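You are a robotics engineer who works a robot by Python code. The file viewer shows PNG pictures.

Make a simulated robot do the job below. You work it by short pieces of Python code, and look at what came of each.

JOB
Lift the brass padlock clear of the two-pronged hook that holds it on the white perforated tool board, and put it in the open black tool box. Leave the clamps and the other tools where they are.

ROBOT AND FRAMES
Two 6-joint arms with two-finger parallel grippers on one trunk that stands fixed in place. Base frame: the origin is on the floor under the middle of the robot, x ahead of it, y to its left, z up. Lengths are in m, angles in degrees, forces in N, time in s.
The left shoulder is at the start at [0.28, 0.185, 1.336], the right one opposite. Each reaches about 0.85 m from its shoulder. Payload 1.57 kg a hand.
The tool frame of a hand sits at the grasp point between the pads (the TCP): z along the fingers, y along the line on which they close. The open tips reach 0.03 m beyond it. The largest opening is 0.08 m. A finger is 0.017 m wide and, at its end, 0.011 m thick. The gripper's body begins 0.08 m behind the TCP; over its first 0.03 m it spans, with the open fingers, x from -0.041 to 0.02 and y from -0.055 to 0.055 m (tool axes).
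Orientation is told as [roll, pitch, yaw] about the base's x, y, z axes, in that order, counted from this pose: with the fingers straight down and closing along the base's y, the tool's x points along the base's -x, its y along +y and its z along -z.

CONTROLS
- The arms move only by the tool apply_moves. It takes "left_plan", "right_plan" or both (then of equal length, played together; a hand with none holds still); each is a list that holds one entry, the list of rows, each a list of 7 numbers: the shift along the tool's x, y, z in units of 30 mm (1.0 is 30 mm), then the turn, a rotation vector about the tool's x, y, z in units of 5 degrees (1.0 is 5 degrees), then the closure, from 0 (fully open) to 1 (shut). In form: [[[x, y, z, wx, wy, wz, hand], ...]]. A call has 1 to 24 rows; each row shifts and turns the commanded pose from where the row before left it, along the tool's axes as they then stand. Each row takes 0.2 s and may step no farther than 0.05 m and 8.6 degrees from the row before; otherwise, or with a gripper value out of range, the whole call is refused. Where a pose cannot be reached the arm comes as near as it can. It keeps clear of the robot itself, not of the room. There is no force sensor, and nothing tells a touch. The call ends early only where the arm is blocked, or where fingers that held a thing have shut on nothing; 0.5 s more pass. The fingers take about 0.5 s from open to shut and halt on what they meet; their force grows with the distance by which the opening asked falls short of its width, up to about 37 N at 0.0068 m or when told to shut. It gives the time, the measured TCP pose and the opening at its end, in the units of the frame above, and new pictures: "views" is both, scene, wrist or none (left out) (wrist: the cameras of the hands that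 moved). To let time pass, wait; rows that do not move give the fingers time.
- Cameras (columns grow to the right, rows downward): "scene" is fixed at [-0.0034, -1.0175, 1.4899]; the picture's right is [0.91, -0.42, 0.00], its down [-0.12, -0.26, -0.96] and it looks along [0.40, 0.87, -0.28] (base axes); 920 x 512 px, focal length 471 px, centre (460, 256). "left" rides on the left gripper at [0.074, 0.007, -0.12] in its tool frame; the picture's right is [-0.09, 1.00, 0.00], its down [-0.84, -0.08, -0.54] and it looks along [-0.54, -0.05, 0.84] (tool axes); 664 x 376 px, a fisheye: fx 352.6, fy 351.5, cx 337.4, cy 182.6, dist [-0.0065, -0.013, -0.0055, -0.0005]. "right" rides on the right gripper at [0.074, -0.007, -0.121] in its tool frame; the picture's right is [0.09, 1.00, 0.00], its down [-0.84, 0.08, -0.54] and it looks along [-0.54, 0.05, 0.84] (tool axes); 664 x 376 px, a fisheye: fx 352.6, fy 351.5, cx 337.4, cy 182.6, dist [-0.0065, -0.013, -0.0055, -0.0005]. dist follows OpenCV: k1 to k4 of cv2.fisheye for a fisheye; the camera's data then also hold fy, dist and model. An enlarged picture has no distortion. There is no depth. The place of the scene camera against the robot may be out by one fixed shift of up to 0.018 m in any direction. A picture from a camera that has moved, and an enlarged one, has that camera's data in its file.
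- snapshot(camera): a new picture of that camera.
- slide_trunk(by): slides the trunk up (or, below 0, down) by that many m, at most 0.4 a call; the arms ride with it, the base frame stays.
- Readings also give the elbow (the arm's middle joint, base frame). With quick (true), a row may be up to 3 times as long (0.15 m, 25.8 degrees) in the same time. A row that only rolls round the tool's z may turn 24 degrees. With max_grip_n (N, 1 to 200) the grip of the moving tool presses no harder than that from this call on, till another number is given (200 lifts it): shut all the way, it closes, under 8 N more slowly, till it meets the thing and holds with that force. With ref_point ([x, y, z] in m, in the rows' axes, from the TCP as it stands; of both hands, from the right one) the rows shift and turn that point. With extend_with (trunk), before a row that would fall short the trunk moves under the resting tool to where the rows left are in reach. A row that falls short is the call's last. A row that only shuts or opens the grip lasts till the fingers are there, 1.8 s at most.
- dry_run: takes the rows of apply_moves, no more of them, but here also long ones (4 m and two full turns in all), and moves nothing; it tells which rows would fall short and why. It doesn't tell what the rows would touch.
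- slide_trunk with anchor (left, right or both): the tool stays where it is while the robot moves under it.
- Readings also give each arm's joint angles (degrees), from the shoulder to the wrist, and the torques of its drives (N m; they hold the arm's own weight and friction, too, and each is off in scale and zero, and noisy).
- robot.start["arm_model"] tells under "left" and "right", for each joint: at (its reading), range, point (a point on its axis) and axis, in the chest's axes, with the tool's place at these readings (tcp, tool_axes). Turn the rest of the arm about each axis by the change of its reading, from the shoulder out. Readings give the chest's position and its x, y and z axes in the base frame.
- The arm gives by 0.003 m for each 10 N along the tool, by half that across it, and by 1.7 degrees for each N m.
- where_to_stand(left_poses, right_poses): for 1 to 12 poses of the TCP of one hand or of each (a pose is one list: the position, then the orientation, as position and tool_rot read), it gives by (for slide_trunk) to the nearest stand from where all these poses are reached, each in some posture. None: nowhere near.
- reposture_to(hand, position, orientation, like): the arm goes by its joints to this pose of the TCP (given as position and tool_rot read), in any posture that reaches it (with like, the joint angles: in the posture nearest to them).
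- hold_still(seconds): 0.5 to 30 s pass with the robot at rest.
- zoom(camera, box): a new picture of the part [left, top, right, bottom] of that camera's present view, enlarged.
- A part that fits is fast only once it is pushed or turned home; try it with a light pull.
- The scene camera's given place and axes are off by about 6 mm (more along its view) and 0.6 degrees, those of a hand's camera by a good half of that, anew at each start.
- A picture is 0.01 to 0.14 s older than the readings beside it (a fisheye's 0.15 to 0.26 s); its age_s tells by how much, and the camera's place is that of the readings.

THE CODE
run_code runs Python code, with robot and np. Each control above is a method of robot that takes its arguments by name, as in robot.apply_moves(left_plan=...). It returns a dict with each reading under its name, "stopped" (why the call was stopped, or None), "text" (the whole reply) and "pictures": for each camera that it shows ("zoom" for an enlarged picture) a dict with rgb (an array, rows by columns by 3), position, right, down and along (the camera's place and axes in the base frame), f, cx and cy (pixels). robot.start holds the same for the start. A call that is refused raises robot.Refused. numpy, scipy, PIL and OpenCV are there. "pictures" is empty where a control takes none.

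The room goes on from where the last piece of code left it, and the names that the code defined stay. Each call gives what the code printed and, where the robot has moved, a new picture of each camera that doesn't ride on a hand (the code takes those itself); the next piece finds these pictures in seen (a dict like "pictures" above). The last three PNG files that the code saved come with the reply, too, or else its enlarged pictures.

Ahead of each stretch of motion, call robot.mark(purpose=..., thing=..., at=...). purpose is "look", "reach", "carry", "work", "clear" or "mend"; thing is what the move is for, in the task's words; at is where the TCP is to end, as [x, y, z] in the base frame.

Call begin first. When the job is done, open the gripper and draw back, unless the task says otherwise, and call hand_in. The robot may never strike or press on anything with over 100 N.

Request:
begin()

```text
The code runs in /workdir/runs/start0.
time: 0.0
left_position: [0.4378, 0.3948, 1.5914]
left_tool_rot: [0.0, -0.1, 0.1]
left_gripper_width: 0.0798
left_joint angles: [53.1, -4.3, 0.0, 70.4, 0.1, 113.7, -53.1]
left_joint torques: [0.07, -4.11, 0.06, -6.04, 0.0, 0.01, -0.01]
left_elbow: [0.2874, 0.1948, 1.6667]
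right_position: [0.516, 0.026, 1.5537]
right_tool_rot: [0.0, 0.0, 0.0]
right_gripper_width: 0.0801
right_joint angles: [-41.9, 1.9, 0.0, 71.8, 0.0, 106.3, 41.9]
right_joint torques: [0.22, -6.88, -0.25, -4.89, -0.01, 0.02, -0.01]
right_elbow: [0.3145, -0.1534, 1.6661]
trunk travel left (down, up): [-0.931, 0.059]
chest position: [0.2808, 0.0005, 1.337]
chest axes: [[1.0, 0.0002, -0.0003], [-0.0002, 1.0, 0.0004], [0.0003, -0.0004, 1.0]]
at 0 s; pictures: scene
```

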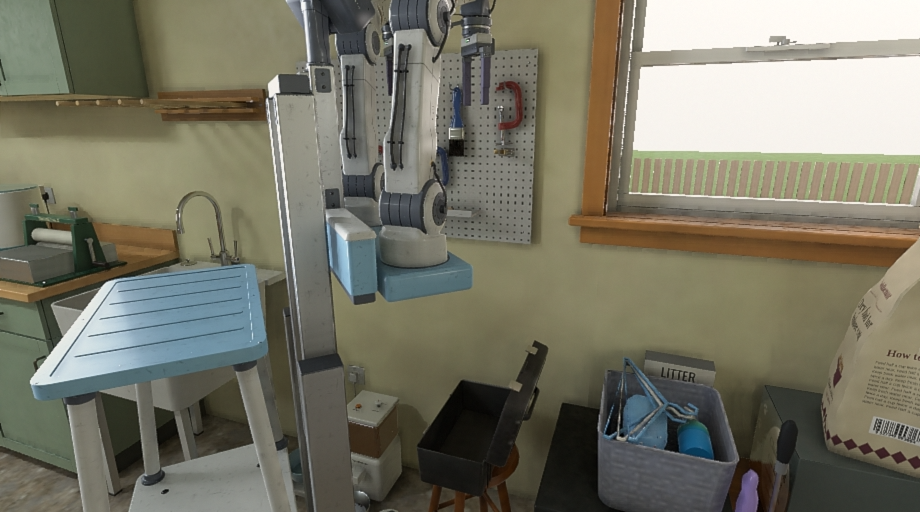

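```python
from PIL import Image
import json
def save(p,name):
    Image.fromarray(np.asarray(p['rgb']).astype('uint8')).save(name)
print(robot.start.keys())
print(robot.start['arm_model'])
l=robot.snapshot(camera='left'); r=robot.snapshot(camera='right')
save(l['pictures']['left'],'l.png'); save(r['pictures']['right'],'r.png')
z=robot.zoom(camera='scene',box=[340,30,580,270]); save(z['pictures']['zoom'],'z.png')
print({k:v for k,v in l['pictures']['left'].items() if k!='rgb'})
print({k:v for k,v in z['pictures']['zoom'].items() if k!='rgb'})
```

```text
dict_keys(['stopped', 'text', 'time', 'left_position', 'left_tool_rot', 'left_gripper_width', 'left_joint angles', 'left_joint torques', 'left_elbow', 'right_position', 'right_tool_rot', 'right_gripper_width', 'right_joint angles', 'right_joint torques', 'right_elbow', 'trunk travel left (down, up)', 'chest position', 'chest axes', 'pictures', 'arm_model'])
{'left': {'at': [53.13, -4.25, 0.0, 70.43, 0.1, 113.74, -53.07], 'range': [[-112.0, 112.0], [-18.0, 155.0], [0.0, 0.0], [2.0, 147.0], [-164.0, 164.0], [-115.0, 115.0], [-172.0, 172.0]], 'point': [[-0.0004, 0.1855, -0.1], [-0.0004, 0.1855, 0.0], [-0.0049, 0.1797, 0.0983], [0.006, 0.1945, 0.3304], [0.0486, 0.2513, 0.4005], [0.1573, 0.3963, 0.4805], [0.1575, 0.3963, 0.4105]], 'axis': [[-0.0003, 0.0004, 1.0], [-0.8, 0.6, -0.0005], [0.0, 0.0, 0.0], [-0.8, 0.6, -0.0005], [-0.5487, -0.732, -0.4038], [-0.7996, 0.6006, -0.0021], [-0.0025, 0.0002, 1.0]], 'slides': [False, False, False, False, False, False, False], 'tcp': [0.1579, 0.3963, 0.2555], 'tool_axes': [[-1.0, -0.0004, -0.0025], [-0.0004, 1.0, -0.0002], [0.0025, -0.0002, -1.0]]}, 'right': {'at': [-41.88, 1.85, 0.0, 71.85, -0.01, 106.31, 41.86], 'range': [[-112.0, 112.0], [-18.0, 155.0], [0.0, 0.0], [2.0, 147.0], [-164.0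, 164.0], [-115.0, 115.0], [-172.0, 172.0]], 'point': [[-0.0004, -0.1845, -0.0998], [-0.0004, -0.1845, 0.0002], [0.0019, -0.1823, 0.0987], [0.0338, -0.1536, 0.3275], [0.093, -0.1005, 0.3877], [0.2346, 0.0265, 0.4433], [0.2346, 0.0265, 0.3733]], 'axis': [[0.0003, -0.0004, -1.0], [-0.6676, 0.7446, -0.0005], [0.0, 0.0, 0.0], [-0.6676, 0.7446, -0.0005], [0.7145, 0.6408, 0.2806], [-0.6675, 0.7446, -0.0006], [0.0003, -0.0006, -1.0]], 'slides': [False, False, False, False, False, False, False], 'tcp': [0.2346, 0.0264, 0.2183], 'tool_axes': [[-1.0, -0.0002, -0.0003], [-0.0002, 1.0, -0.0006], [0.0003, -0.0006, -1.0]]}}
{'position': array([0.3646, 0.4026, 1.7113]), 'right': array([ 9.200e-02,  9.958e-01, -2.000e-04]), 'down': array([ 0.8362, -0.0772,  0.5429]), 'along': array([ 0.5406, -0.0501, -0.8398]), 'f': 352.6, 'cx': 337.4, 'cy': 182.6, 'fy': 351.5, 'dist': array([-0.0065, -0.013 , -0.0055, -0.0005]), 'model': 'fisheye', 'age_s': 0.254}
{'position': array([-0.0034, -1.0175,  1.4899]), 'right': array([ 0.9093, -0.4162,  0.    ]), 'down': array([-0.1169, -0.2554, -0.9597]), 'along': array([ 0.3995,  0.8727, -0.2809]), 'f': 1004.1, 'cx': 460.0, 'cy': 482.1, 'age_s': 0.117}
at 0 s; pictures: l.png, r.png, z.png
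```

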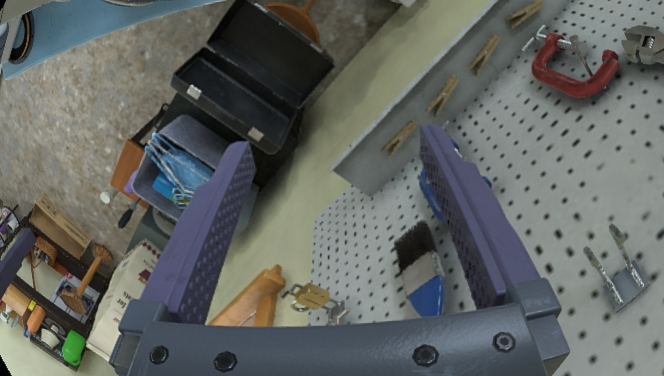

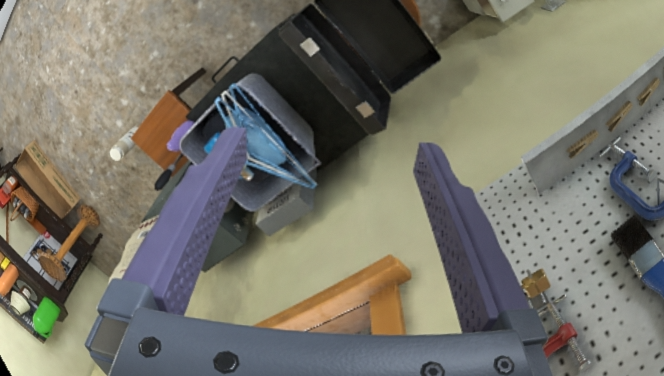

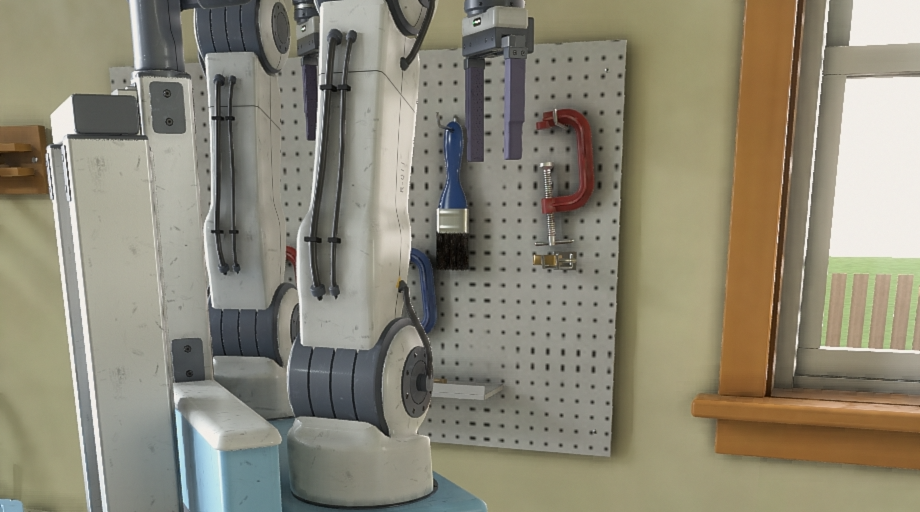

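```python
z1=robot.zoom(camera='scene',box=[470,125,550,170])['pictures']['zoom']; save(z1,'z1.png')
z2=robot.zoom(camera='left',box=[265,265,375,330])['pictures']['zoom']; save(z2,'z2.png')
z3=robot.zoom(camera='right',box=[480,250,620,350])['pictures']['zoom']; save(z3,'z3.png')
for z in (z1,z2,z3): print({k:v for k,v in z.items() if k!='rgb'}, z['rgb'].shape)
```

```text
{'position': array([-0.0034, -1.0175,  1.4899]), 'right': array([ 0.9093, -0.4162,  0.    ]), 'down': array([-0.1169, -0.2554, -0.9597]), 'along': array([ 0.3995,  0.8727, -0.2809]), 'f': 5355.2, 'cx': -108.9, 'cy': 1490.5, 'age_s': 0.117} (512, 920, 3)
{'position': array([0.3646, 0.4026, 1.7113]), 'right': array([ 9.200e-02,  9.958e-01, -2.000e-04]), 'down': array([ 0.8362, -0.0772,  0.5429]), 'along': array([ 0.5406, -0.0501, -0.8398]), 'f': 1976.4, 'cx': 438.7, 'cy': -352.9, 'age_s': 0.254} (664, 664, 3)
{'position': array([0.4408, 0.02  , 1.676 ]), 'right': array([-9.360e-02,  9.956e-01, -6.000e-04]), 'down': array([0.8377, 0.0791, 0.5405]), 'along': array([ 0.5382,  0.0501, -0.8414]), 'f': 858.6, 'cx': -373.4, 'cy': -64.8, 'age_s': 0.176} (664, 664, 3)
at 0 s; pictures: z1.png, z2.png, z3.png
```

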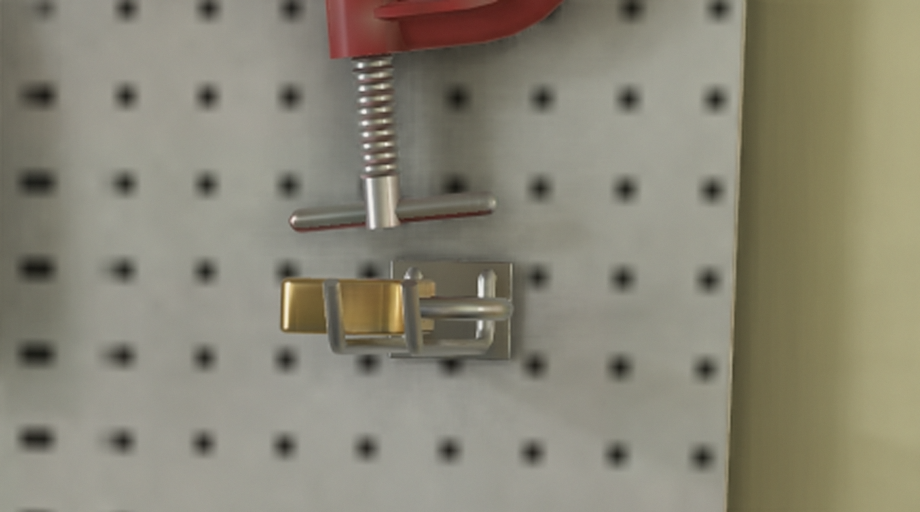

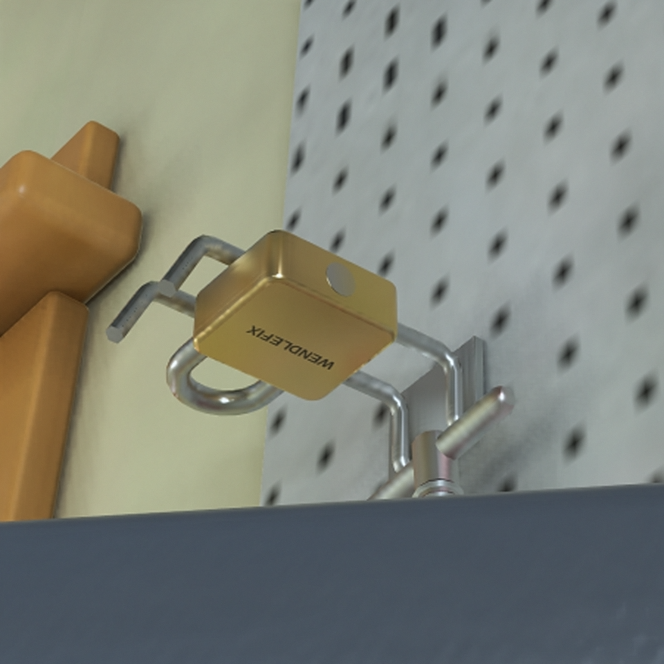

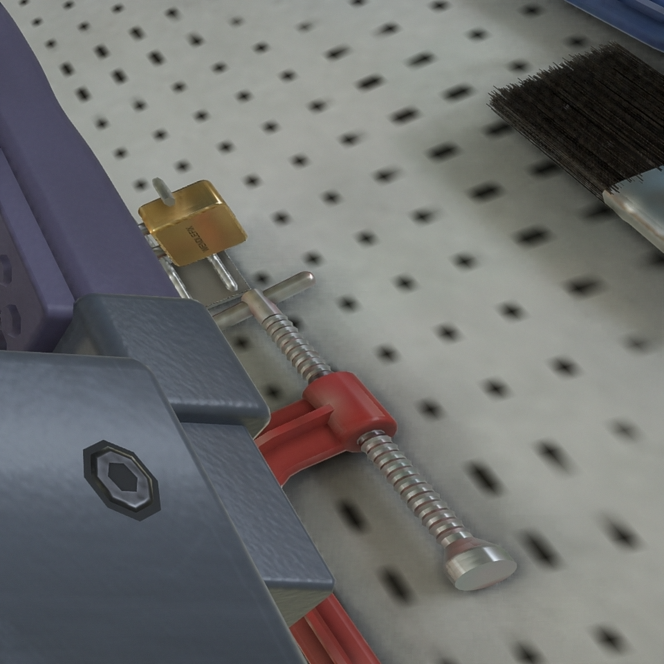

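```python
import cv2
np.set_printoptions(precision=4,suppress=True,linewidth=150)
def ray(p,u,v):
    if p.get('model')=='fisheye':
        K=np.array([[p['f'],0,p['cx']],[0,p['fy'],p['cy']],[0,0,1]])
        xy=cv2.fisheye.undistortPoints(np.array([[[u,v]]],float),K,np.array(p['dist'],float))[0,0]
    else:
        xy=np.array([(u-p['cx'])/p['f'],(v-p['cy'])/p['f']])
    d=np.array(p['right'])*xy[0]+np.array(p['down'])*xy[1]+np.array(p['along'])
    return np.array(p['position'],float),d/np.linalg.norm(d)
def proj(p,X):
    X=np.atleast_2d(X)-np.array(p['position'])
    c=np.stack([X@np.array(p['right']),X@np.array(p['down']),X@np.array(p['along'])],1)
    if p.get('model')=='fisheye':
        K=np.array([[p['f'],0,p['cx']],[0,p['fy'],p['cy']],[0,0,1]])
        return cv2.fisheye.distortPoints((c[:,:2]/c[:,2:])[None],K,np.array(p['dist'],float))[0]
    return c[:,:2]/c[:,2:]*p['f']+[p['cx'],p['cy']]
def tri(*obs):
    A=np.zeros((3,3));b=np.zeros(3);rs=[]
    for p,u,v in obs:
        o,d=ray(p,u,v);M=np.eye(3)-np.outer(d,d);A+=M;b+=M@o;rs.append((o,M))
    X=np.linalg.solve(A,b)
    return X,np.array([np.linalg.norm(M@(X-o)) for o,M in rs])
print('T end',tri((z1,293,221),(z2,505,397),(z3,309,276)))
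print('tipL',tri((z1,331,283),(z2,165,288),(z3,169,201)))
print('bendL',tri((z1,340,349),(z2,203,243),(z3,157,182)))
print('tipR',tri((z1,410,283),(z2,115,334)))
print('bendR',tri((z1,416,349),(z2,153,290)))
print('body top front-left',tri((z1,284,281),(z2,272,275),(z3,219,203)))
print('body bot front-left',tri((z1,284,331),(z2,279,231),(z3,207,180)))
print('body top back-left',tri((z2,397,334),(z3,246,238)))
print('body top front-right',tri((z1,400,281),(z2,195,340),(z3,152,231)))
z4=robot.zoom(camera='scene',box=[390,325,590,512])['pictures']['zoom']; save(z4,'z4.png')
z5=robot.zoom(camera='left',box=[150,0,350,170])['pictures']['zoom']; save(z5,'z5.png')
z6=robot.zoom(camera='right',box=[260,0,460,150])['pictures']['zoom']; save(z6,'z6.png')
```

```text
T end (array([0.7696, 0.3827, 1.4115]), array([0.0057, 0.0022, 0.0043]))
tipL (array([0.7385, 0.3048, 1.3991]), array([0.0053, 0.0024, 0.0039]))
bendL (array([0.7452, 0.3112, 1.3807]), array([0.0053, 0.0025, 0.0043]))
tipR (array([0.7531, 0.2887, 1.3976]), array([0.0031, 0.0031]))
bendR (array([0.7594, 0.2947, 1.3795]), array([0.0034, 0.0034]))
body top front-left (array([0.738 , 0.3302, 1.398 ]), array([0.0053, 0.0021, 0.0043]))
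body bot front-left (array([0.7382, 0.3313, 1.3844]), array([0.0051, 0.0026, 0.004 ]))
body top back-left (array([0.763 , 0.3557, 1.4003]), array([0.0014, 0.0014]))
body top front-right (array([0.7614, 0.3076, 1.3978]), array([0.0041, 0.0015, 0.0039]))
at 0 s; pictures: z4.png, z5.png, z6.png
```

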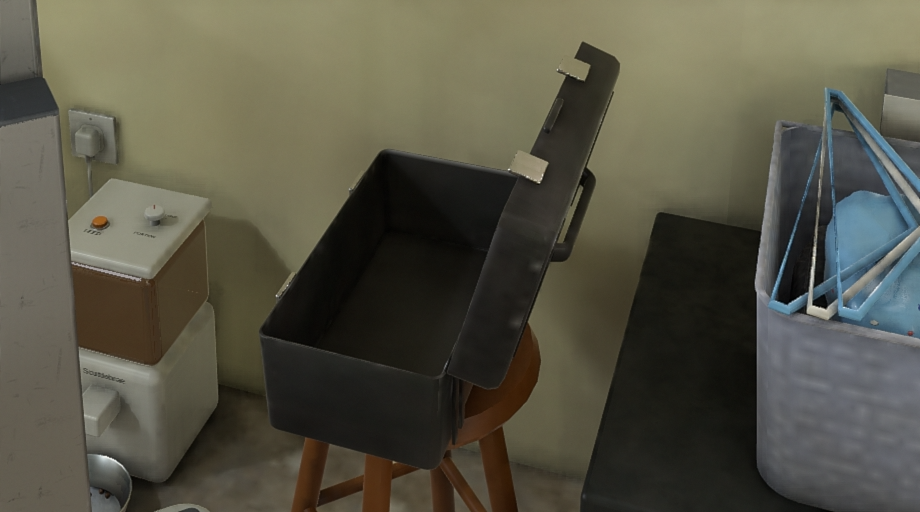

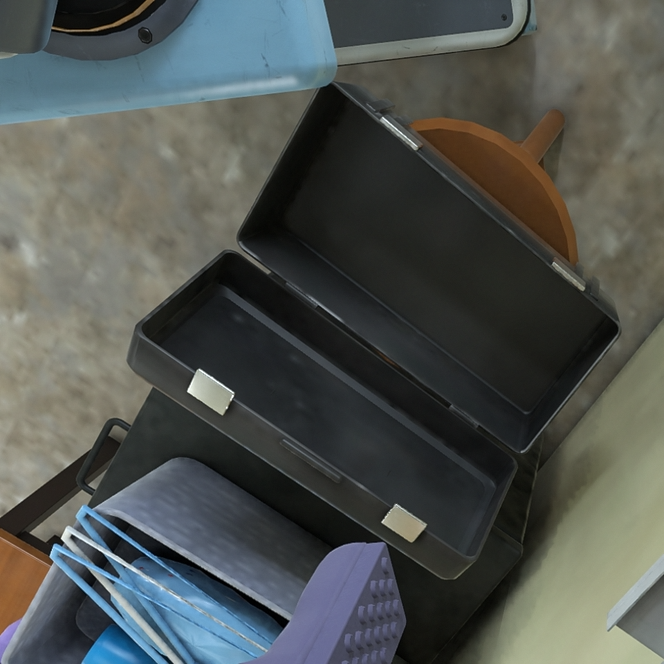

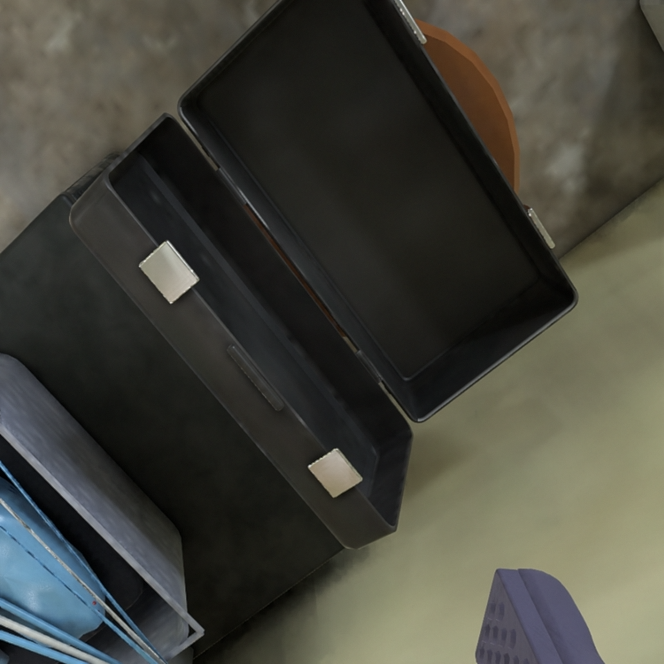

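```python
print('rim near-left (front)',tri((z4,261,333),(z5,332,80)))
print('rim far-left',tri((z4,384,150),(z5,622,327),(z6,579,299)))
print('rim near-right(hinge)',tri((z4,446,375),(z5,236,241),(z6,178,105)))
print('rim far-right(hinge)',tri((z5,523,454),(z6,417,423)))
print('latch near',tri((z4,529,166),(z5,211,391),(z6,169,272)))
print('latch far',tri((z4,574,69),(z5,404,523),(z6,335,473)))
print('floor far-right',tri((z5,527,413),(z6,407,379)))
print('floor far-left',tri((z4,388,232),(z6,543,280)))
print('catch far',tri((z4,357,181),(z5,568,275),(z6,541,228)))
print('catch near',tri((z4,286,287),(z5,401,133),(z6,408,18)))
print('lid top far corner',tri((z4,583,42),(z5,474,560),(z6,396,531)))
# wrist cameras only
print('T end',tri((z2,505,397),(z3,309,276)))
print('tipL',tri((z2,165,288),(z3,169,201)))
print('body top front-left',tri((z2,272,275),(z3,219,203)))
print('body top front-right',tri((z2,195,340),(z3,152,231)))
print('body top back-left',tri((z2,397,334),(z3,246,238)))
z7=robot.zoom(camera='scene',box=[420,40,560,250])['pictures']['zoom']; save(z7,'z7.png')
z8=robot.zoom(camera='left',box=[290,170,450,330])['pictures']['zoom']; save(z8,'z8.png')
z9=robot.zoom(camera='right',box=[510,255,570,315])['pictures']['zoom']; save(z9,'z9.png')
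```

```text
rim near-left (front) (array([0.3669, 0.0949, 0.5672]), array([0.0013, 0.0013]))
rim far-left (array([0.6413, 0.3742, 0.5684]), array([0.0019, 0.003 , 0.0044]))
rim near-right(hinge) (array([ 0.5088, -0.0488,  0.5738]), array([0.0066, 0.0026, 0.0058]))
rim far-right(hinge) (array([0.782 , 0.2329, 0.5796]), array([0.0008, 0.0008]))
latch near (array([ 0.6138, -0.0351,  0.78  ]), array([0.0008, 0.0016, 0.0019]))
latch far (array([0.773 , 0.1252, 0.7786]), array([0.0018, 0.0024, 0.0027]))
floor far-right (array([0.7632, 0.2317, 0.4776]), array([0.0008, 0.0008]))
floor far-left (array([0.6487, 0.3744, 0.4375]), array([0.0003, 0.0003]))
catch far (array([0.5777, 0.3182, 0.57  ]), array([0.0016, 0.003 , 0.0041]))
catch near (array([0.4189, 0.1573, 0.5676]), array([0.0016, 0.0015, 0.0029]))
lid top far corner (array([0.8279, 0.1913, 0.772 ]), array([0.0015, 0.0027, 0.0034]))
T end (array([0.7694, 0.3811, 1.4152]), array([0.0015, 0.0015]))
tipL (array([0.7375, 0.3035, 1.4032]), array([0.0013, 0.0013]))
body top front-left (array([0.7377, 0.3288, 1.4017]), array([0.0017, 0.0017]))
body top front-right (array([0.7609, 0.3066, 1.4008]), array([0.0019, 0.0019]))
body top back-left (array([0.763 , 0.3557, 1.4003]), array([0.0014, 0.0014]))
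at 0 s; pictures: z7.png, z8.png, z9.png
```

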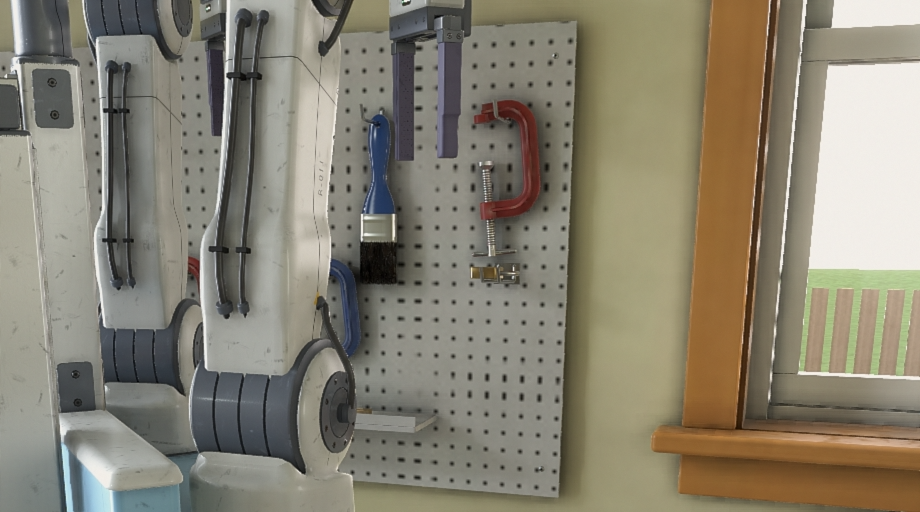

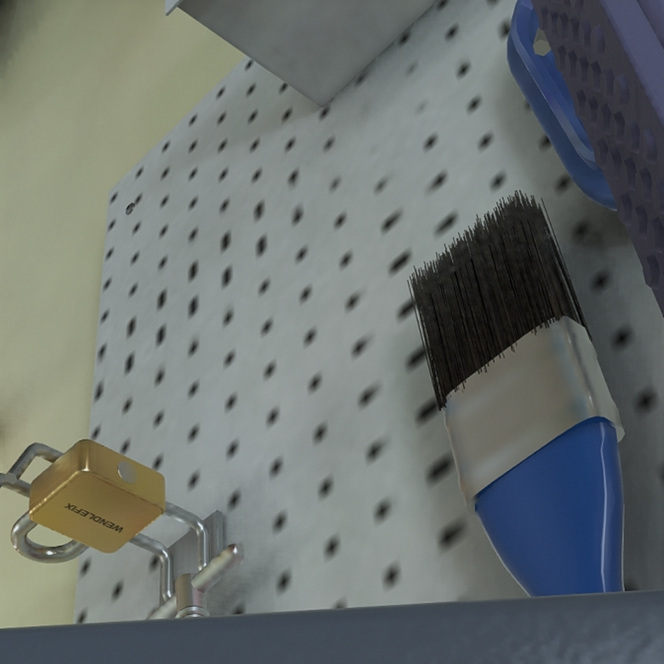

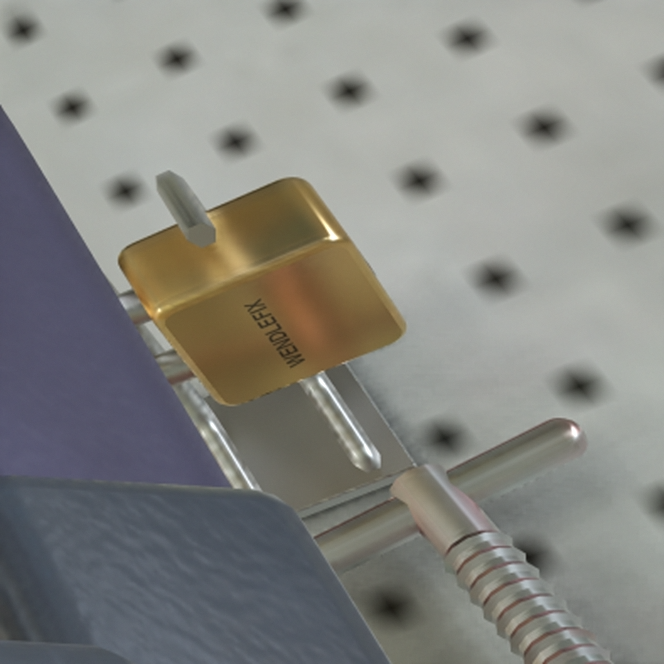

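```python
from scipy.spatial.transform import Rotation as Ro
R0=np.diag([-1.,1,-1])
def Rof(rpy): return Ro.from_euler('xyz',rpy,degrees=True).as_matrix()@R0
YAW=45.
S=np.array([np.sin(np.radians(YAW)),-np.cos(np.radians(YAW)),0]);D=np.array([np.cos(np.radians(YAW)),np.sin(np.radians(YAW)),0]);Z=np.array([0,0,1.])
def B(X): return np.array([X@S,X@D,X[2]])
def W(s,d,z): return s*S+d*D+z*Z
def rows_from(p,R,poses,grips):
    out=[]
    for (q,Q),g in zip(poses,grips):
        out.append([*map(float,R.T@(q-p)/0.03),*map(float,Ro.from_matrix(R.T@Q).as_rotvec(degrees=True)/5),float(g)])
        p,R=q,Q
    return out
def ease(n):
    t=np.arange(1,n+1)/n; return 0.5-0.5*np.cos(np.pi*t)
def line(p,R,q,Q,n):
    w=Ro.from_matrix(R.T@Q).as_rotvec()
    return [(p+(q-p)*t,R@Ro.from_rotvec(w*t).as_matrix()) for t in ease(n)]
def pose(r): return np.array(r['right_position'],float),Rof(r['right_tool_rot'])
for n,o in [('screw',((z7,540,469),(z8,131,208))),('corner',((z7,559,497),(z8,110,195))),('shelf back',((z7,437,418),(z8,322,107))),('plate TL',((z1,392,262),(z9,418,466))),('plate BL',((z1,391,357),(z2,474,337))),('brush BR',((z7,397,283),(z8,410,275),(z3,489,98)))]:
    X,e=tri(*o);print(n,B(X),e)
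ORI=[0,-32,YAW]; Rg=Rof(ORI)
C=W(0.320,0.773,1.393)
G=C-0.018*Rg[:,2]; PRE=G-0.08*Rg[:,2]
print(G,PRE,B(PRE))
p,R=pose(robot.start)
ps=line(p,R,PRE,Rg,12)+line(PRE,Rg,G,Rg,5)
print(robot.dry_run(right_plan=[rows_from(p,R,ps,[0]*len(ps))])['text'])
PL=W(0.29,0.55,0.47)
print(robot.where_to_stand(right_poses=[[*PL,*ORI],[*(PL+0.25*Z),*ORI]])['text'])
```

```text
screw [0.373  0.8287 1.1161] [0.0033 0.0033]
corner [0.4006 0.8319 1.0767] [0.0027 0.0027]
shelf back [0.2199 0.8308 1.1783] [0.0039 0.0039]
plate TL [0.2968 0.84   1.3963] [0.004 0.004]
plate BL [0.2995 0.8265 1.3707] [0.0034 0.0034]
brush BR [0.1655 0.8028 1.3707] [0.0036 0.0027 0.0053]
[0.7661 0.3136 1.4083] [0.7361 0.2836 1.4761] [0.32   0.7211 1.4761]
right hand would fall short: row 11, 14 (row 11: the arm is stretched; short by 0.004 m and 1.0 degrees; the last pose is in reach with the trunk moved by 0.05 m; with extend_with the robot looks for a place from which the rows are in reach)
by: -0.4
at 0 s; pictures: scene
```

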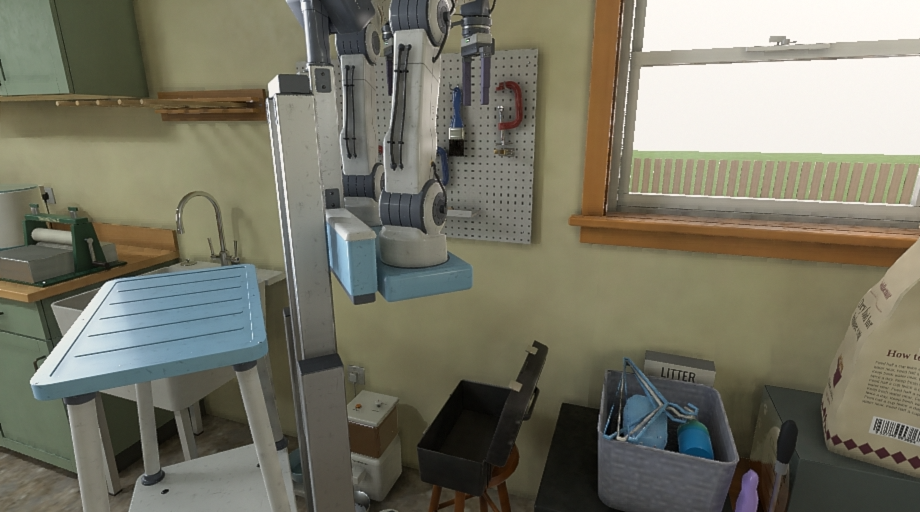

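```python
for tilt in (38,42,45,50):
    ORI=[0,-tilt,YAW]; Rg=Rof(ORI)
    G=C-0.018*Rg[:,2]; PRE=G-0.07*Rg[:,2]
    ps=line(p,R,PRE,Rg,12)+line(PRE,Rg,G+0.005*D,Rg,4)+line(G,Rg,G+0.035*Z+0.005*D,Rg,3)
    print(tilt,robot.dry_run(right_plan=[rows_from(p,R,ps,[0]*len(ps))])['text'])
    PL=W(0.29,0.55,0.46)
    print(robot.where_to_stand(right_poses=[[*PL,*ORI],[*(PL+0.25*Z),*ORI]])['text'])
```

```text
38 right hand would fall short: row 19 (row 19: the arm is stretched; short by 0.006 m and 0.0 degrees; the last pose is in reach with the trunk moved by 0.05 m; with extend_with the robot looks for a place from which the rows are in reach)
by: -0.4
42 every row is in reach
by: -0.4
45 every row is in reach
by: -0.4
50 every row is in reach
by: -0.4
at 0 s; pictures: scene
```

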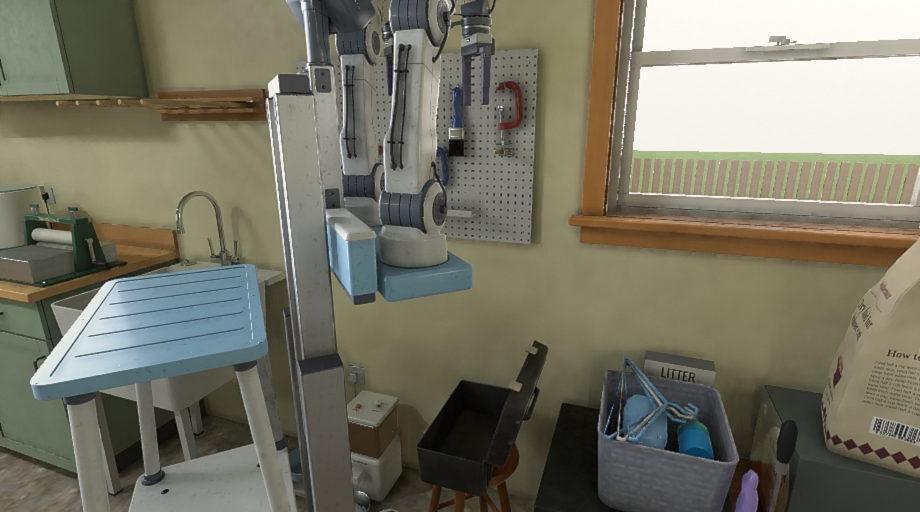

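```python
ORI=[0,-43,YAW]; Rg=Rof(ORI)
G=C-0.018*Rg[:,2]; PRE=G-0.065*Rg[:,2]
robot.mark(purpose='reach',thing='brass padlock',at=G.tolist())
ps=line(p,R,PRE,Rg,13)
rows=rows_from(p,R,ps,[0]*len(ps)); a=np.array(rows)
print(np.linalg.norm(a[:,:3],axis=1).max()*.03,np.linalg.norm(a[:,3:6],axis=1).max()*5)
m1=robot.apply_moves(right_plan=[rows],views='none')
print(m1['text'],PRE)
w1=robot.snapshot(camera='right')['pictures']['right']; save(w1,'w1.png')
u,v=proj(w1,C)[0]; print(u,v)
y1=robot.zoom(camera='right',box=[int(u-85),int(v-85),int(u+85),int(v+85)])['pictures']['zoom']; save(y1,'y1.png')
s1=robot.zoom(camera='scene',box=[440,90,560,180])['pictures']['zoom']; save(s1,'s1.png')
```

```text
0.042047197001490885 7.407943422955194
time: 3.2
left_position: [0.4374, 0.3946, 1.5914]
left_tool_rot: [0.1, -0.1, 0.1]
left_gripper_width: 0.0798
left_joint angles: [53.2, -4.3, 0.0, 70.5, 0.1, 113.7, -53.1]
left_joint torques: [0.06, -4.07, 0.06, -6.16, 0.0, -0.04, -0.01]
left_elbow: [0.2873, 0.1949, 1.6691]
right_position: [0.7324, 0.2816, 1.4553]
right_tool_rot: [-0.2, -43.0, 45.1]
right_gripper_width: 0.0801
right_joint angles: [-46.2, 31.8, 0.0, 60.8, -1.5, 44.4, 1.9]
right_joint torques: [0.27, -14.35, -0.08, -6.26, -0.01, -0.75, -0.02]
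right_elbow: [0.4211, -0.0361, 1.5977]
right joints allow a turn about the tool's z of: [170.0, -170.0]
trunk travel left (down, up): [-0.931, 0.059]
chest position: [0.2808, 0.0004, 1.337]
chest axes: [[1.0, 0.0, -0.0003], [0.0, 1.0, 0.0004], [0.0003, -0.0004, 1.0]] [0.7328 0.2803 1.4537]
335.6727634370394 101.1404747671013
at 3 s; pictures: scene, w1.png, y1.png, s1.png
```

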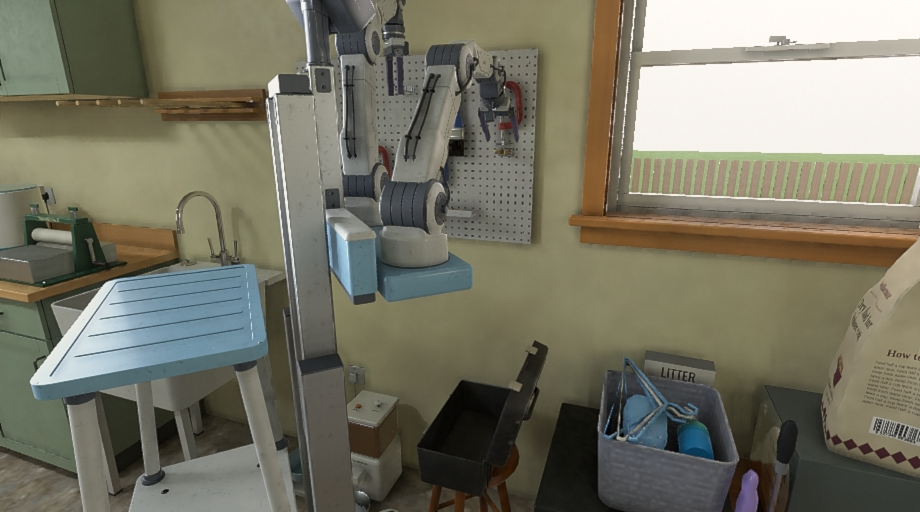

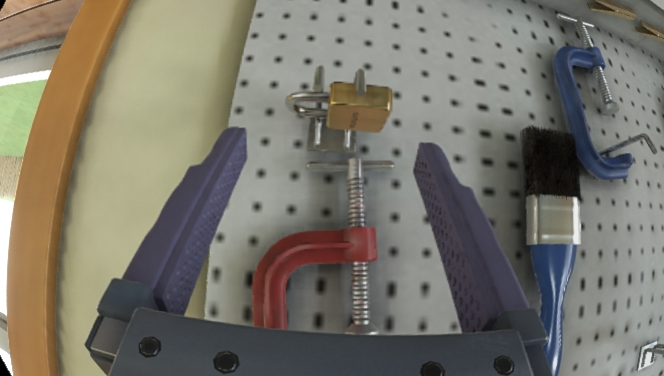

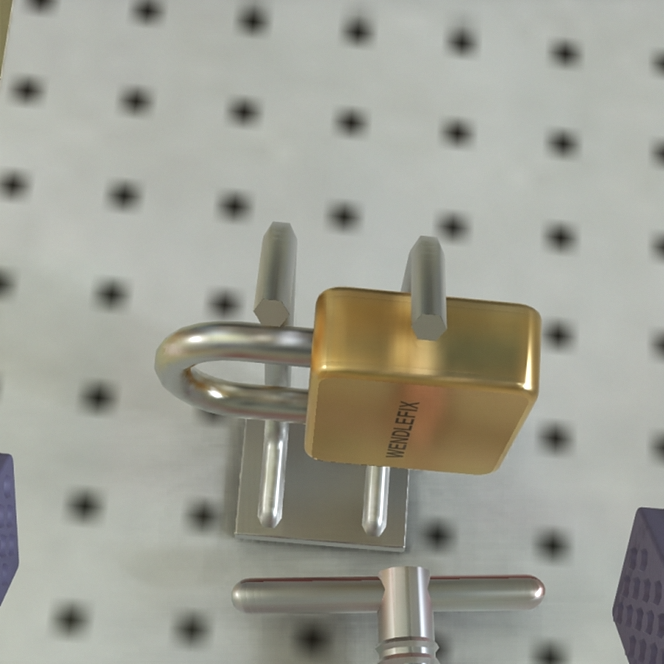

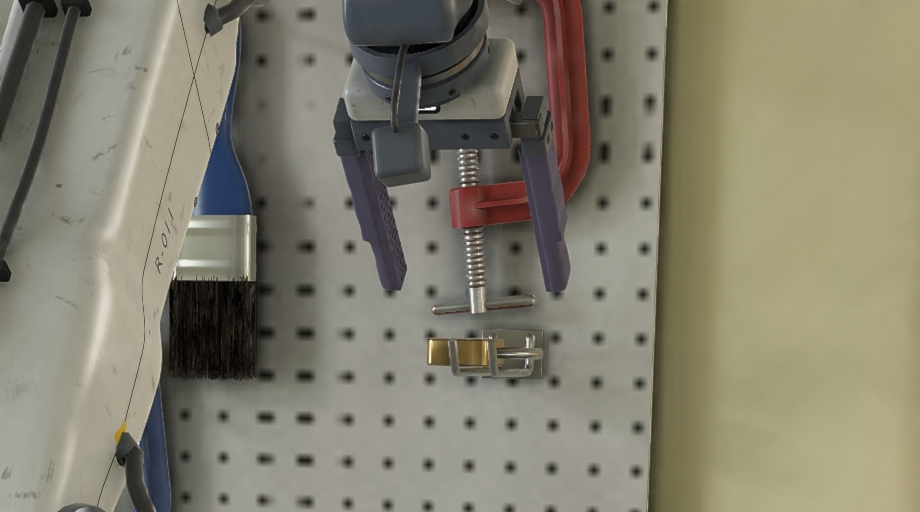

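```python
F={'tipL':((y1,429,326),(z9,202,233),(z2,165,288)),
'tipR':((y1,271,311),(z2,115,334)),
'T endL':((y1,540,592),(z9,575,435),(z2,506,396)),
'top front-left':((y1,535,390),(z9,338,237),(z2,272,275)),
'top front-right':((y1,315,374),(z9,155,316),(z2,195,340)),
'top back-left':((y1,498,473),(z9,407,334),(z2,397,334)),
'top back-right':((y1,306,459),(z9,224,407),(z2,316,402)),
'bot front-left':((y1,539,306),(z9,300,176),(z2,279,230)),
'bot front-right':((y1,318,288),(z9,117,253),(z2,197,292)),
'W':((y1,395,453),(z9,295,361),(z2,326,364)),
'X':((y1,408,404),(z9,254,304),(z2,253,330)),
'plate TL':((y1,405,548),(z9,418,466)),
'shackle apex':((y1,172,366),(z2,187,394)),
}
for n,o in F.items():
    X,e=tri(*o); X2,e2=tri(*o[:2]); print(n,B(X),e,B(X2),e2)
def hit(p,u,v,n,c):
    o,d=ray(p,u,v); return o+d*(c-o@n)/(d@n)
print('apex outer',B(hit(y1,155,365,D,0.773)))
# finger tips in tool frame
pp,RR=pose(m1)
for u,v in [(245,128),(228,127),(419,142),(436,144),(247,156),(414,170)]:
    X=hit(w1,u,v,RR[:,2],(pp+0.03*RR[:,2])@RR[:,2]); print((u,v),RR.T@(X-pp))
y2=robot.zoom(camera='right',box=[210,30,460,230])['pictures']['zoom']; save(y2,'y2.png')
l2=robot.zoom(camera='left',box=[245,250,375,340])['pictures']['zoom']; save(l2,'l2.png')
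```

```text
tipL [0.3072 0.7365 1.4039] [0.0017 0.0005 0.0021] [0.3076 0.7388 1.4036] [0.0006 0.0006]
tipR [0.3296 0.7373 1.4029] [0.002 0.002] [0.3296 0.7373 1.4029] [0.002 0.002]
T endL [0.2741 0.8132 1.417 ] [0.0018 0.0011 0.0029] [0.2751 0.8115 1.4191] [0.0002 0.0002]
top front-left [0.2885 0.7538 1.4033] [0.0017 0.0007 0.0024] [0.2892 0.753  1.405 ] [0.0005 0.0005]
top front-right [0.3221 0.7555 1.4021] [0.0028 0.0009 0.0036] [0.3228 0.7495 1.4074] [0.0009 0.0009]
top back-left [0.2876 0.7907 1.4021] [0.0016 0.001  0.0025] [0.2885 0.7877 1.4048] [0.0002 0.0002]
top back-right [0.3224 0.7926 1.401 ] [0.0025 0.0004 0.0029] [0.3229 0.7851 1.4063] [0.0008 0.0008]
bot front-left [0.288  0.7544 1.3891] [0.0012 0.0008 0.0019] [0.288  0.7587 1.3874] [0.0002 0.0002]
bot front-right [0.3224 0.7548 1.388 ] [0.0027 0.0011 0.0036] [0.3233 0.7611 1.3859] [0.001 0.001]
W [0.3069 0.784  1.4027] [0.0018 0.0008 0.0026] [0.3075 0.7835 1.4043] [0.0006 0.0006]
X [0.307  0.762  1.4035] [0.002  0.0006 0.0025] [0.3076 0.762  1.4048] [0.0007 0.0007]
plate TL [0.3006 0.8248 1.4074] [0.0007 0.0007] [0.3006 0.8248 1.4074] [0.0007 0.0007]
shackle apex [0.346  0.7693 1.3962] [0.0027 0.0027] [0.346  0.7693 1.3962] [0.0027 0.0027]
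apex outer [0.3505 0.773  1.3971]
(245, 128) [ 0.0039 -0.0446  0.03  ]
(228, 127) [ 0.0039 -0.0532  0.03  ]
(419, 142) [0.004  0.0397 0.03  ]
(436, 144) [0.0039 0.0486 0.03  ]
(247, 156) [-0.0115 -0.0441  0.03  ]
(414, 170) [-0.012   0.0404  0.03  ]
at 3 s; pictures: y2.png, l2.png
```

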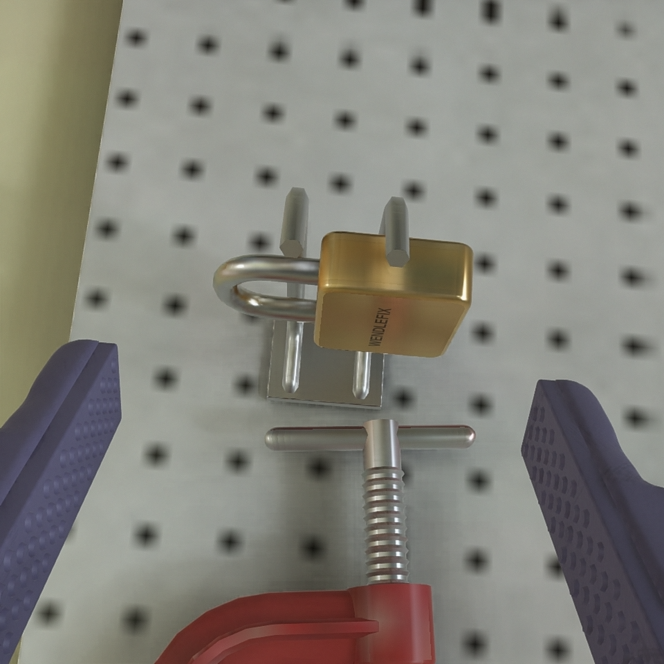

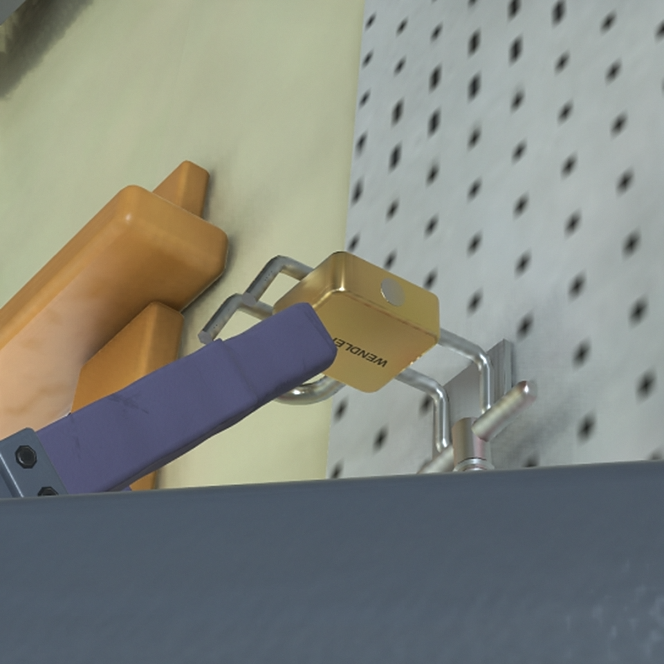

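```python
for x in (0.0075,-0.0075):
  for y in (0.04,0.051,-0.04,-0.051):
    X=pp+RR@np.array([x,y,0.03]); print(x,y,proj(l2,X)[0].round(),proj(s1,X)[0].round(),proj(y2,X)[0].round())
X,e=tri((l2,303,303),(y2,571,382)); print(RR.T@(X-pp),e)
X,e=tri((l2,303,303),(y2,571,382),(s1,384,290)); print(RR.T@(X-pp),e)
X,e=tri((l2,337,356),(y2,521,449)); print(RR.T@(X-pp),e)
X,e=tri((l2,333,288),(y2,470,300)); print(B(X),e)
print(B(pp))
```

```text
0.0075 0.04 [287. 321.] [407. 278.] [541. 362.]
0.0075 0.051 [312. 299.] [388. 278.] [595. 367.]
0.0075 -0.04 [119. 464.] [550. 280.] [136. 327.]
0.0075 -0.051 [ 98. 482.] [570. 280.] [ 79. 323.]
-0.0075 0.04 [317. 371.] [413. 258.] [525. 427.]
-0.0075 0.051 [343. 350.] [394. 258.] [577. 432.]
-0.0075 -0.04 [146. 512.] [555. 259.] [139. 396.]
-0.0075 -0.051 [124. 530.] [575. 260.] [ 85. 392.]
[0.0063 0.0474 0.029 ] [0.0022 0.0022]
[0.0082 0.0493 0.0316] [0.0021 0.0052 0.0064]
[-0.0105  0.0427  0.033 ] [0.004 0.004]
[0.2882 0.7523 1.4036] [0.0021 0.0021]
[0.3188 0.717  1.4553]
at 3 s; pictures: none, as the robot has not moved
```

```python
C=W(0.318,0.773,1.394)
G=C-0.0195*Rg[:,2]
robot.mark(purpose='reach',thing='brass padlock',at=G.tolist())
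cur=robot.snapshot(camera='right')
print(cur['text'][:300])
ps=line(pp,RR,G,Rg,5)
m2=robot.apply_moves(right_plan=[rows_from(pp,RR,ps,[0]*len(ps))],views='none')
print(m2['stopped'],m2['right_position'],m2['right_tool_rot'],B(pose(m2)[0]),B(G),m2['right_joint torques'])
y3=robot.zoom(camera='right',box=[210,50,460,250])['pictures']['zoom']; save(y3,'y3.png')
l3=robot.zoom(camera='left',box=[255,255,365,335])['pictures']['zoom']; save(l3,'l3.png')
s3=robot.zoom(camera='scene',box=[460,115,560,175])['pictures']['zoom']; save(s3,'s3.png')
```

```text
taken
None [0.7618, 0.3117, 1.407] [-0.1, -43.0, 45.0] [0.3183 0.7591 1.407 ] [0.318  0.7597 1.4083] [0.03, -16.5, -0.43, -5.66, -0.07, -0.79, 0.02]
at 5 s; pictures: scene, y3.png, l3.png, s3.png
```

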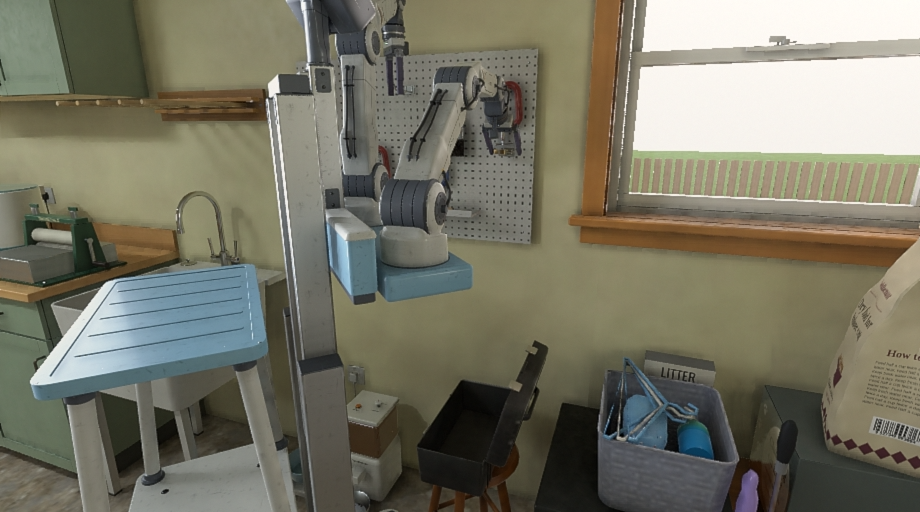

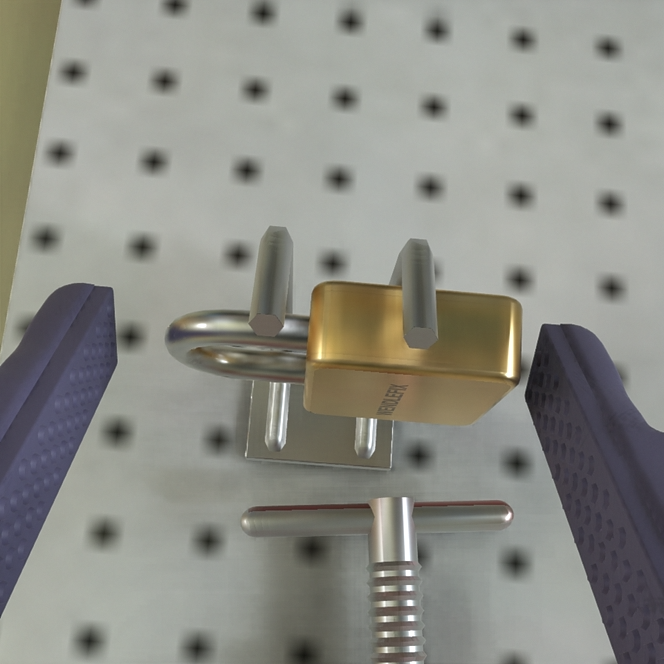

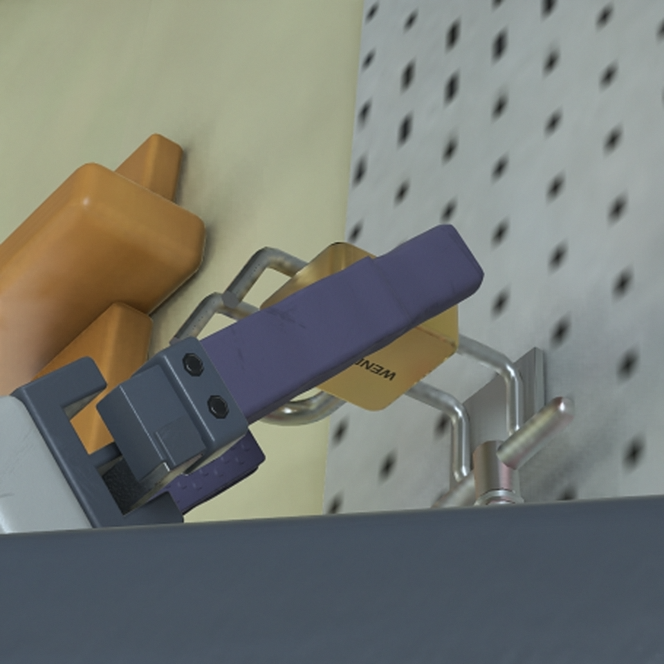

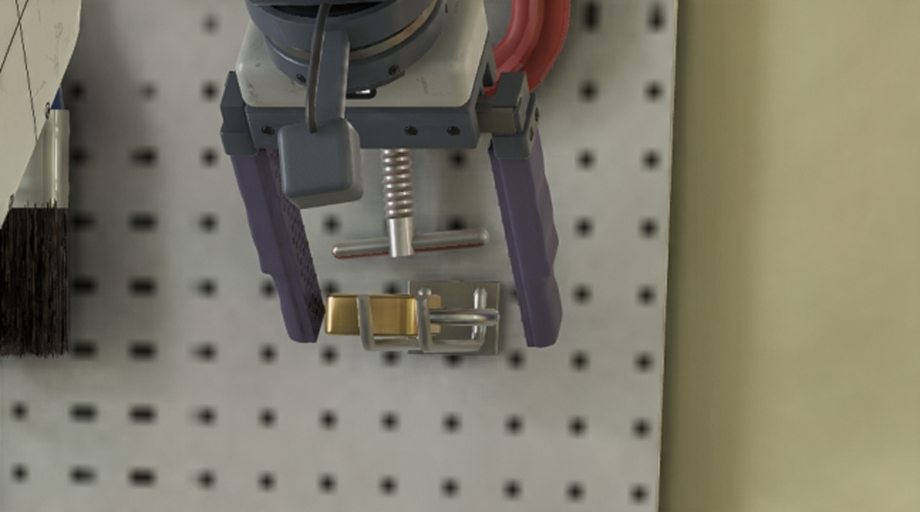

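```python
p2,R2=pose(m2)
T=lambda X:R2.T@(X-p2)
def pt(p,x,y,z): return proj(p,p2+R2@np.array([x,y,z]))[0]
bl=(np.array([446,224])-pt(l3,.0075,.0505,.03)+np.array([485,272])-pt(l3,-.0075,.0505,.03))/2
bs=[np.array(o)-pt(y3,*q) for o,q in [((112,287),(.0075,-.04,.03)),((117,361),(-.0075,-.04,.03)),((542,324),(.0075,.04,.03)),((525,393),(-.0075,.04,.03))]]
print(bl,bs); br=np.mean(bs,0)
def via(pa,uv,pb):
    o,d=ray(pa,*uv); return proj(pb,o+0.5*d)[0]
for n,a,b in [('top front-left',(519,381),(272,275)),('bot front-left',(521,298),(279,230)),('top back-left',(472,424),(397,334)),('top front-right',(309,362),(195,340)),('top back-right',(304,410),(316,402)),('apex',(180,343),(187,394))]:
    X,e=tri((y3,*(np.array(a)-br)),(l3,*(via(z2,b,l3)-bl))); print(n,B(X),T(X),e)
for n,a,b in [('top front-left',(519,381),(535,390)),('top back-left',(472,424),(498,473)),('apex',(166,341),(155,365)),('tipL',(422,336),(429,326))]:
    X,e=tri((y3,*a),(y1,*b)); print(n,B(X),T(X),e)
```

```text
[-9.7591 10.0287] [array([-20.9795,  26.9459]), array([-19.0044,  30.4756]), array([-4.3335, 28.6442]), array([-4.9663, 30.4143])]
top front-left [0.2865 0.7546 1.3985] [0.0091 0.0317 0.0031] [0.0004 0.0004]
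bot front-left [0.2865 0.7554 1.3837] [0.0186 0.0318 0.0145] [0.0002 0.0002]
top back-left [0.2861 0.7923 1.3958] [-0.0167  0.0322  0.0308] [0.0002 0.0002]
top front-right [0.3211 0.7567 1.3965] [ 0.0089 -0.0028  0.0061] [0.0015 0.0015]
top back-right [0.3213 0.7946 1.3946] [-0.0175 -0.003   0.0333] [0.0002 0.0002]
apex [0.3452 0.7711 1.3903] [ 0.0026 -0.0269  0.0205] [0.0007 0.0007]
top front-left [0.2886 0.7562 1.4037] [0.0043 0.0297 0.0004] [0.0002 0.0002]
top back-left [0.287  0.7982 1.4005] [-0.0242  0.0313  0.0314] [0.0002 0.0002]
apex [0.3514 0.7801 1.3936] [-0.0062 -0.0331  0.0242] [0. 0.]
tipL [0.3074 0.7413 1.4027] [ 0.0159  0.0108 -0.009 ] [0.0003 0.0003]
at 5 s; pictures: none, as the robot has not moved
```

```python
G2=p2-0.002*Z
robot.mark(purpose='reach',thing='brass padlock',at=G2.tolist())
rows=rows_from(p2,R2,[(G2,R2),(G2,R2)],[0.08,1])
m3=robot.apply_moves(right_plan=[rows],views='none',max_grip_n=25)
print(m3['text'])
y4=robot.zoom(camera='right',box=[210,50,460,250])['pictures']['zoom']; save(y4,'y4.png')
l4=robot.zoom(camera='left',box=[255,255,365,335])['pictures']['zoom']; save(l4,'l4.png')
s4=robot.zoom(camera='scene',box=[460,115,560,175])['pictures']['zoom']; save(s4,'s4.png')
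```

```text
time: 5.8
left_position: [0.4375, 0.3947, 1.5913]
left_tool_rot: [0.1, -0.1, 0.1]
left_gripper_width: 0.0798
left_joint angles: [53.2, -4.3, 0.0, 70.5, 0.1, 113.7, -53.1]
left_joint torques: [0.02, -4.24, -0.1, -6.12, 0.0, -0.02, 0.01]
left_elbow: [0.2863, 0.1932, 1.6661]
right_position: [0.7624, 0.3108, 1.4045]
right_tool_rot: [0.4, -42.9, 44.5]
right_gripper_width: 0.0615
right_joint angles: [-46.0, 41.7, 0.0, 52.9, -0.9, 42.5, 1.6]
right_joint torques: [0.26, -16.81, -0.24, -5.32, 0.1, -0.62, -0.06]
right_elbow: [0.4495, -0.01, 1.5577]
right joints allow a turn about the tool's z of: [170.0, -170.0]
trunk travel left (down, up): [-0.931, 0.059]
chest position: [0.2809, 0.0005, 1.337]
chest axes: [[1.0, 0.0, -0.0004], [0.0, 1.0, 0.0003], [0.0004, -0.0003, 1.0]]
at 6 s; pictures: scene, y4.png, l4.png, s4.png
```

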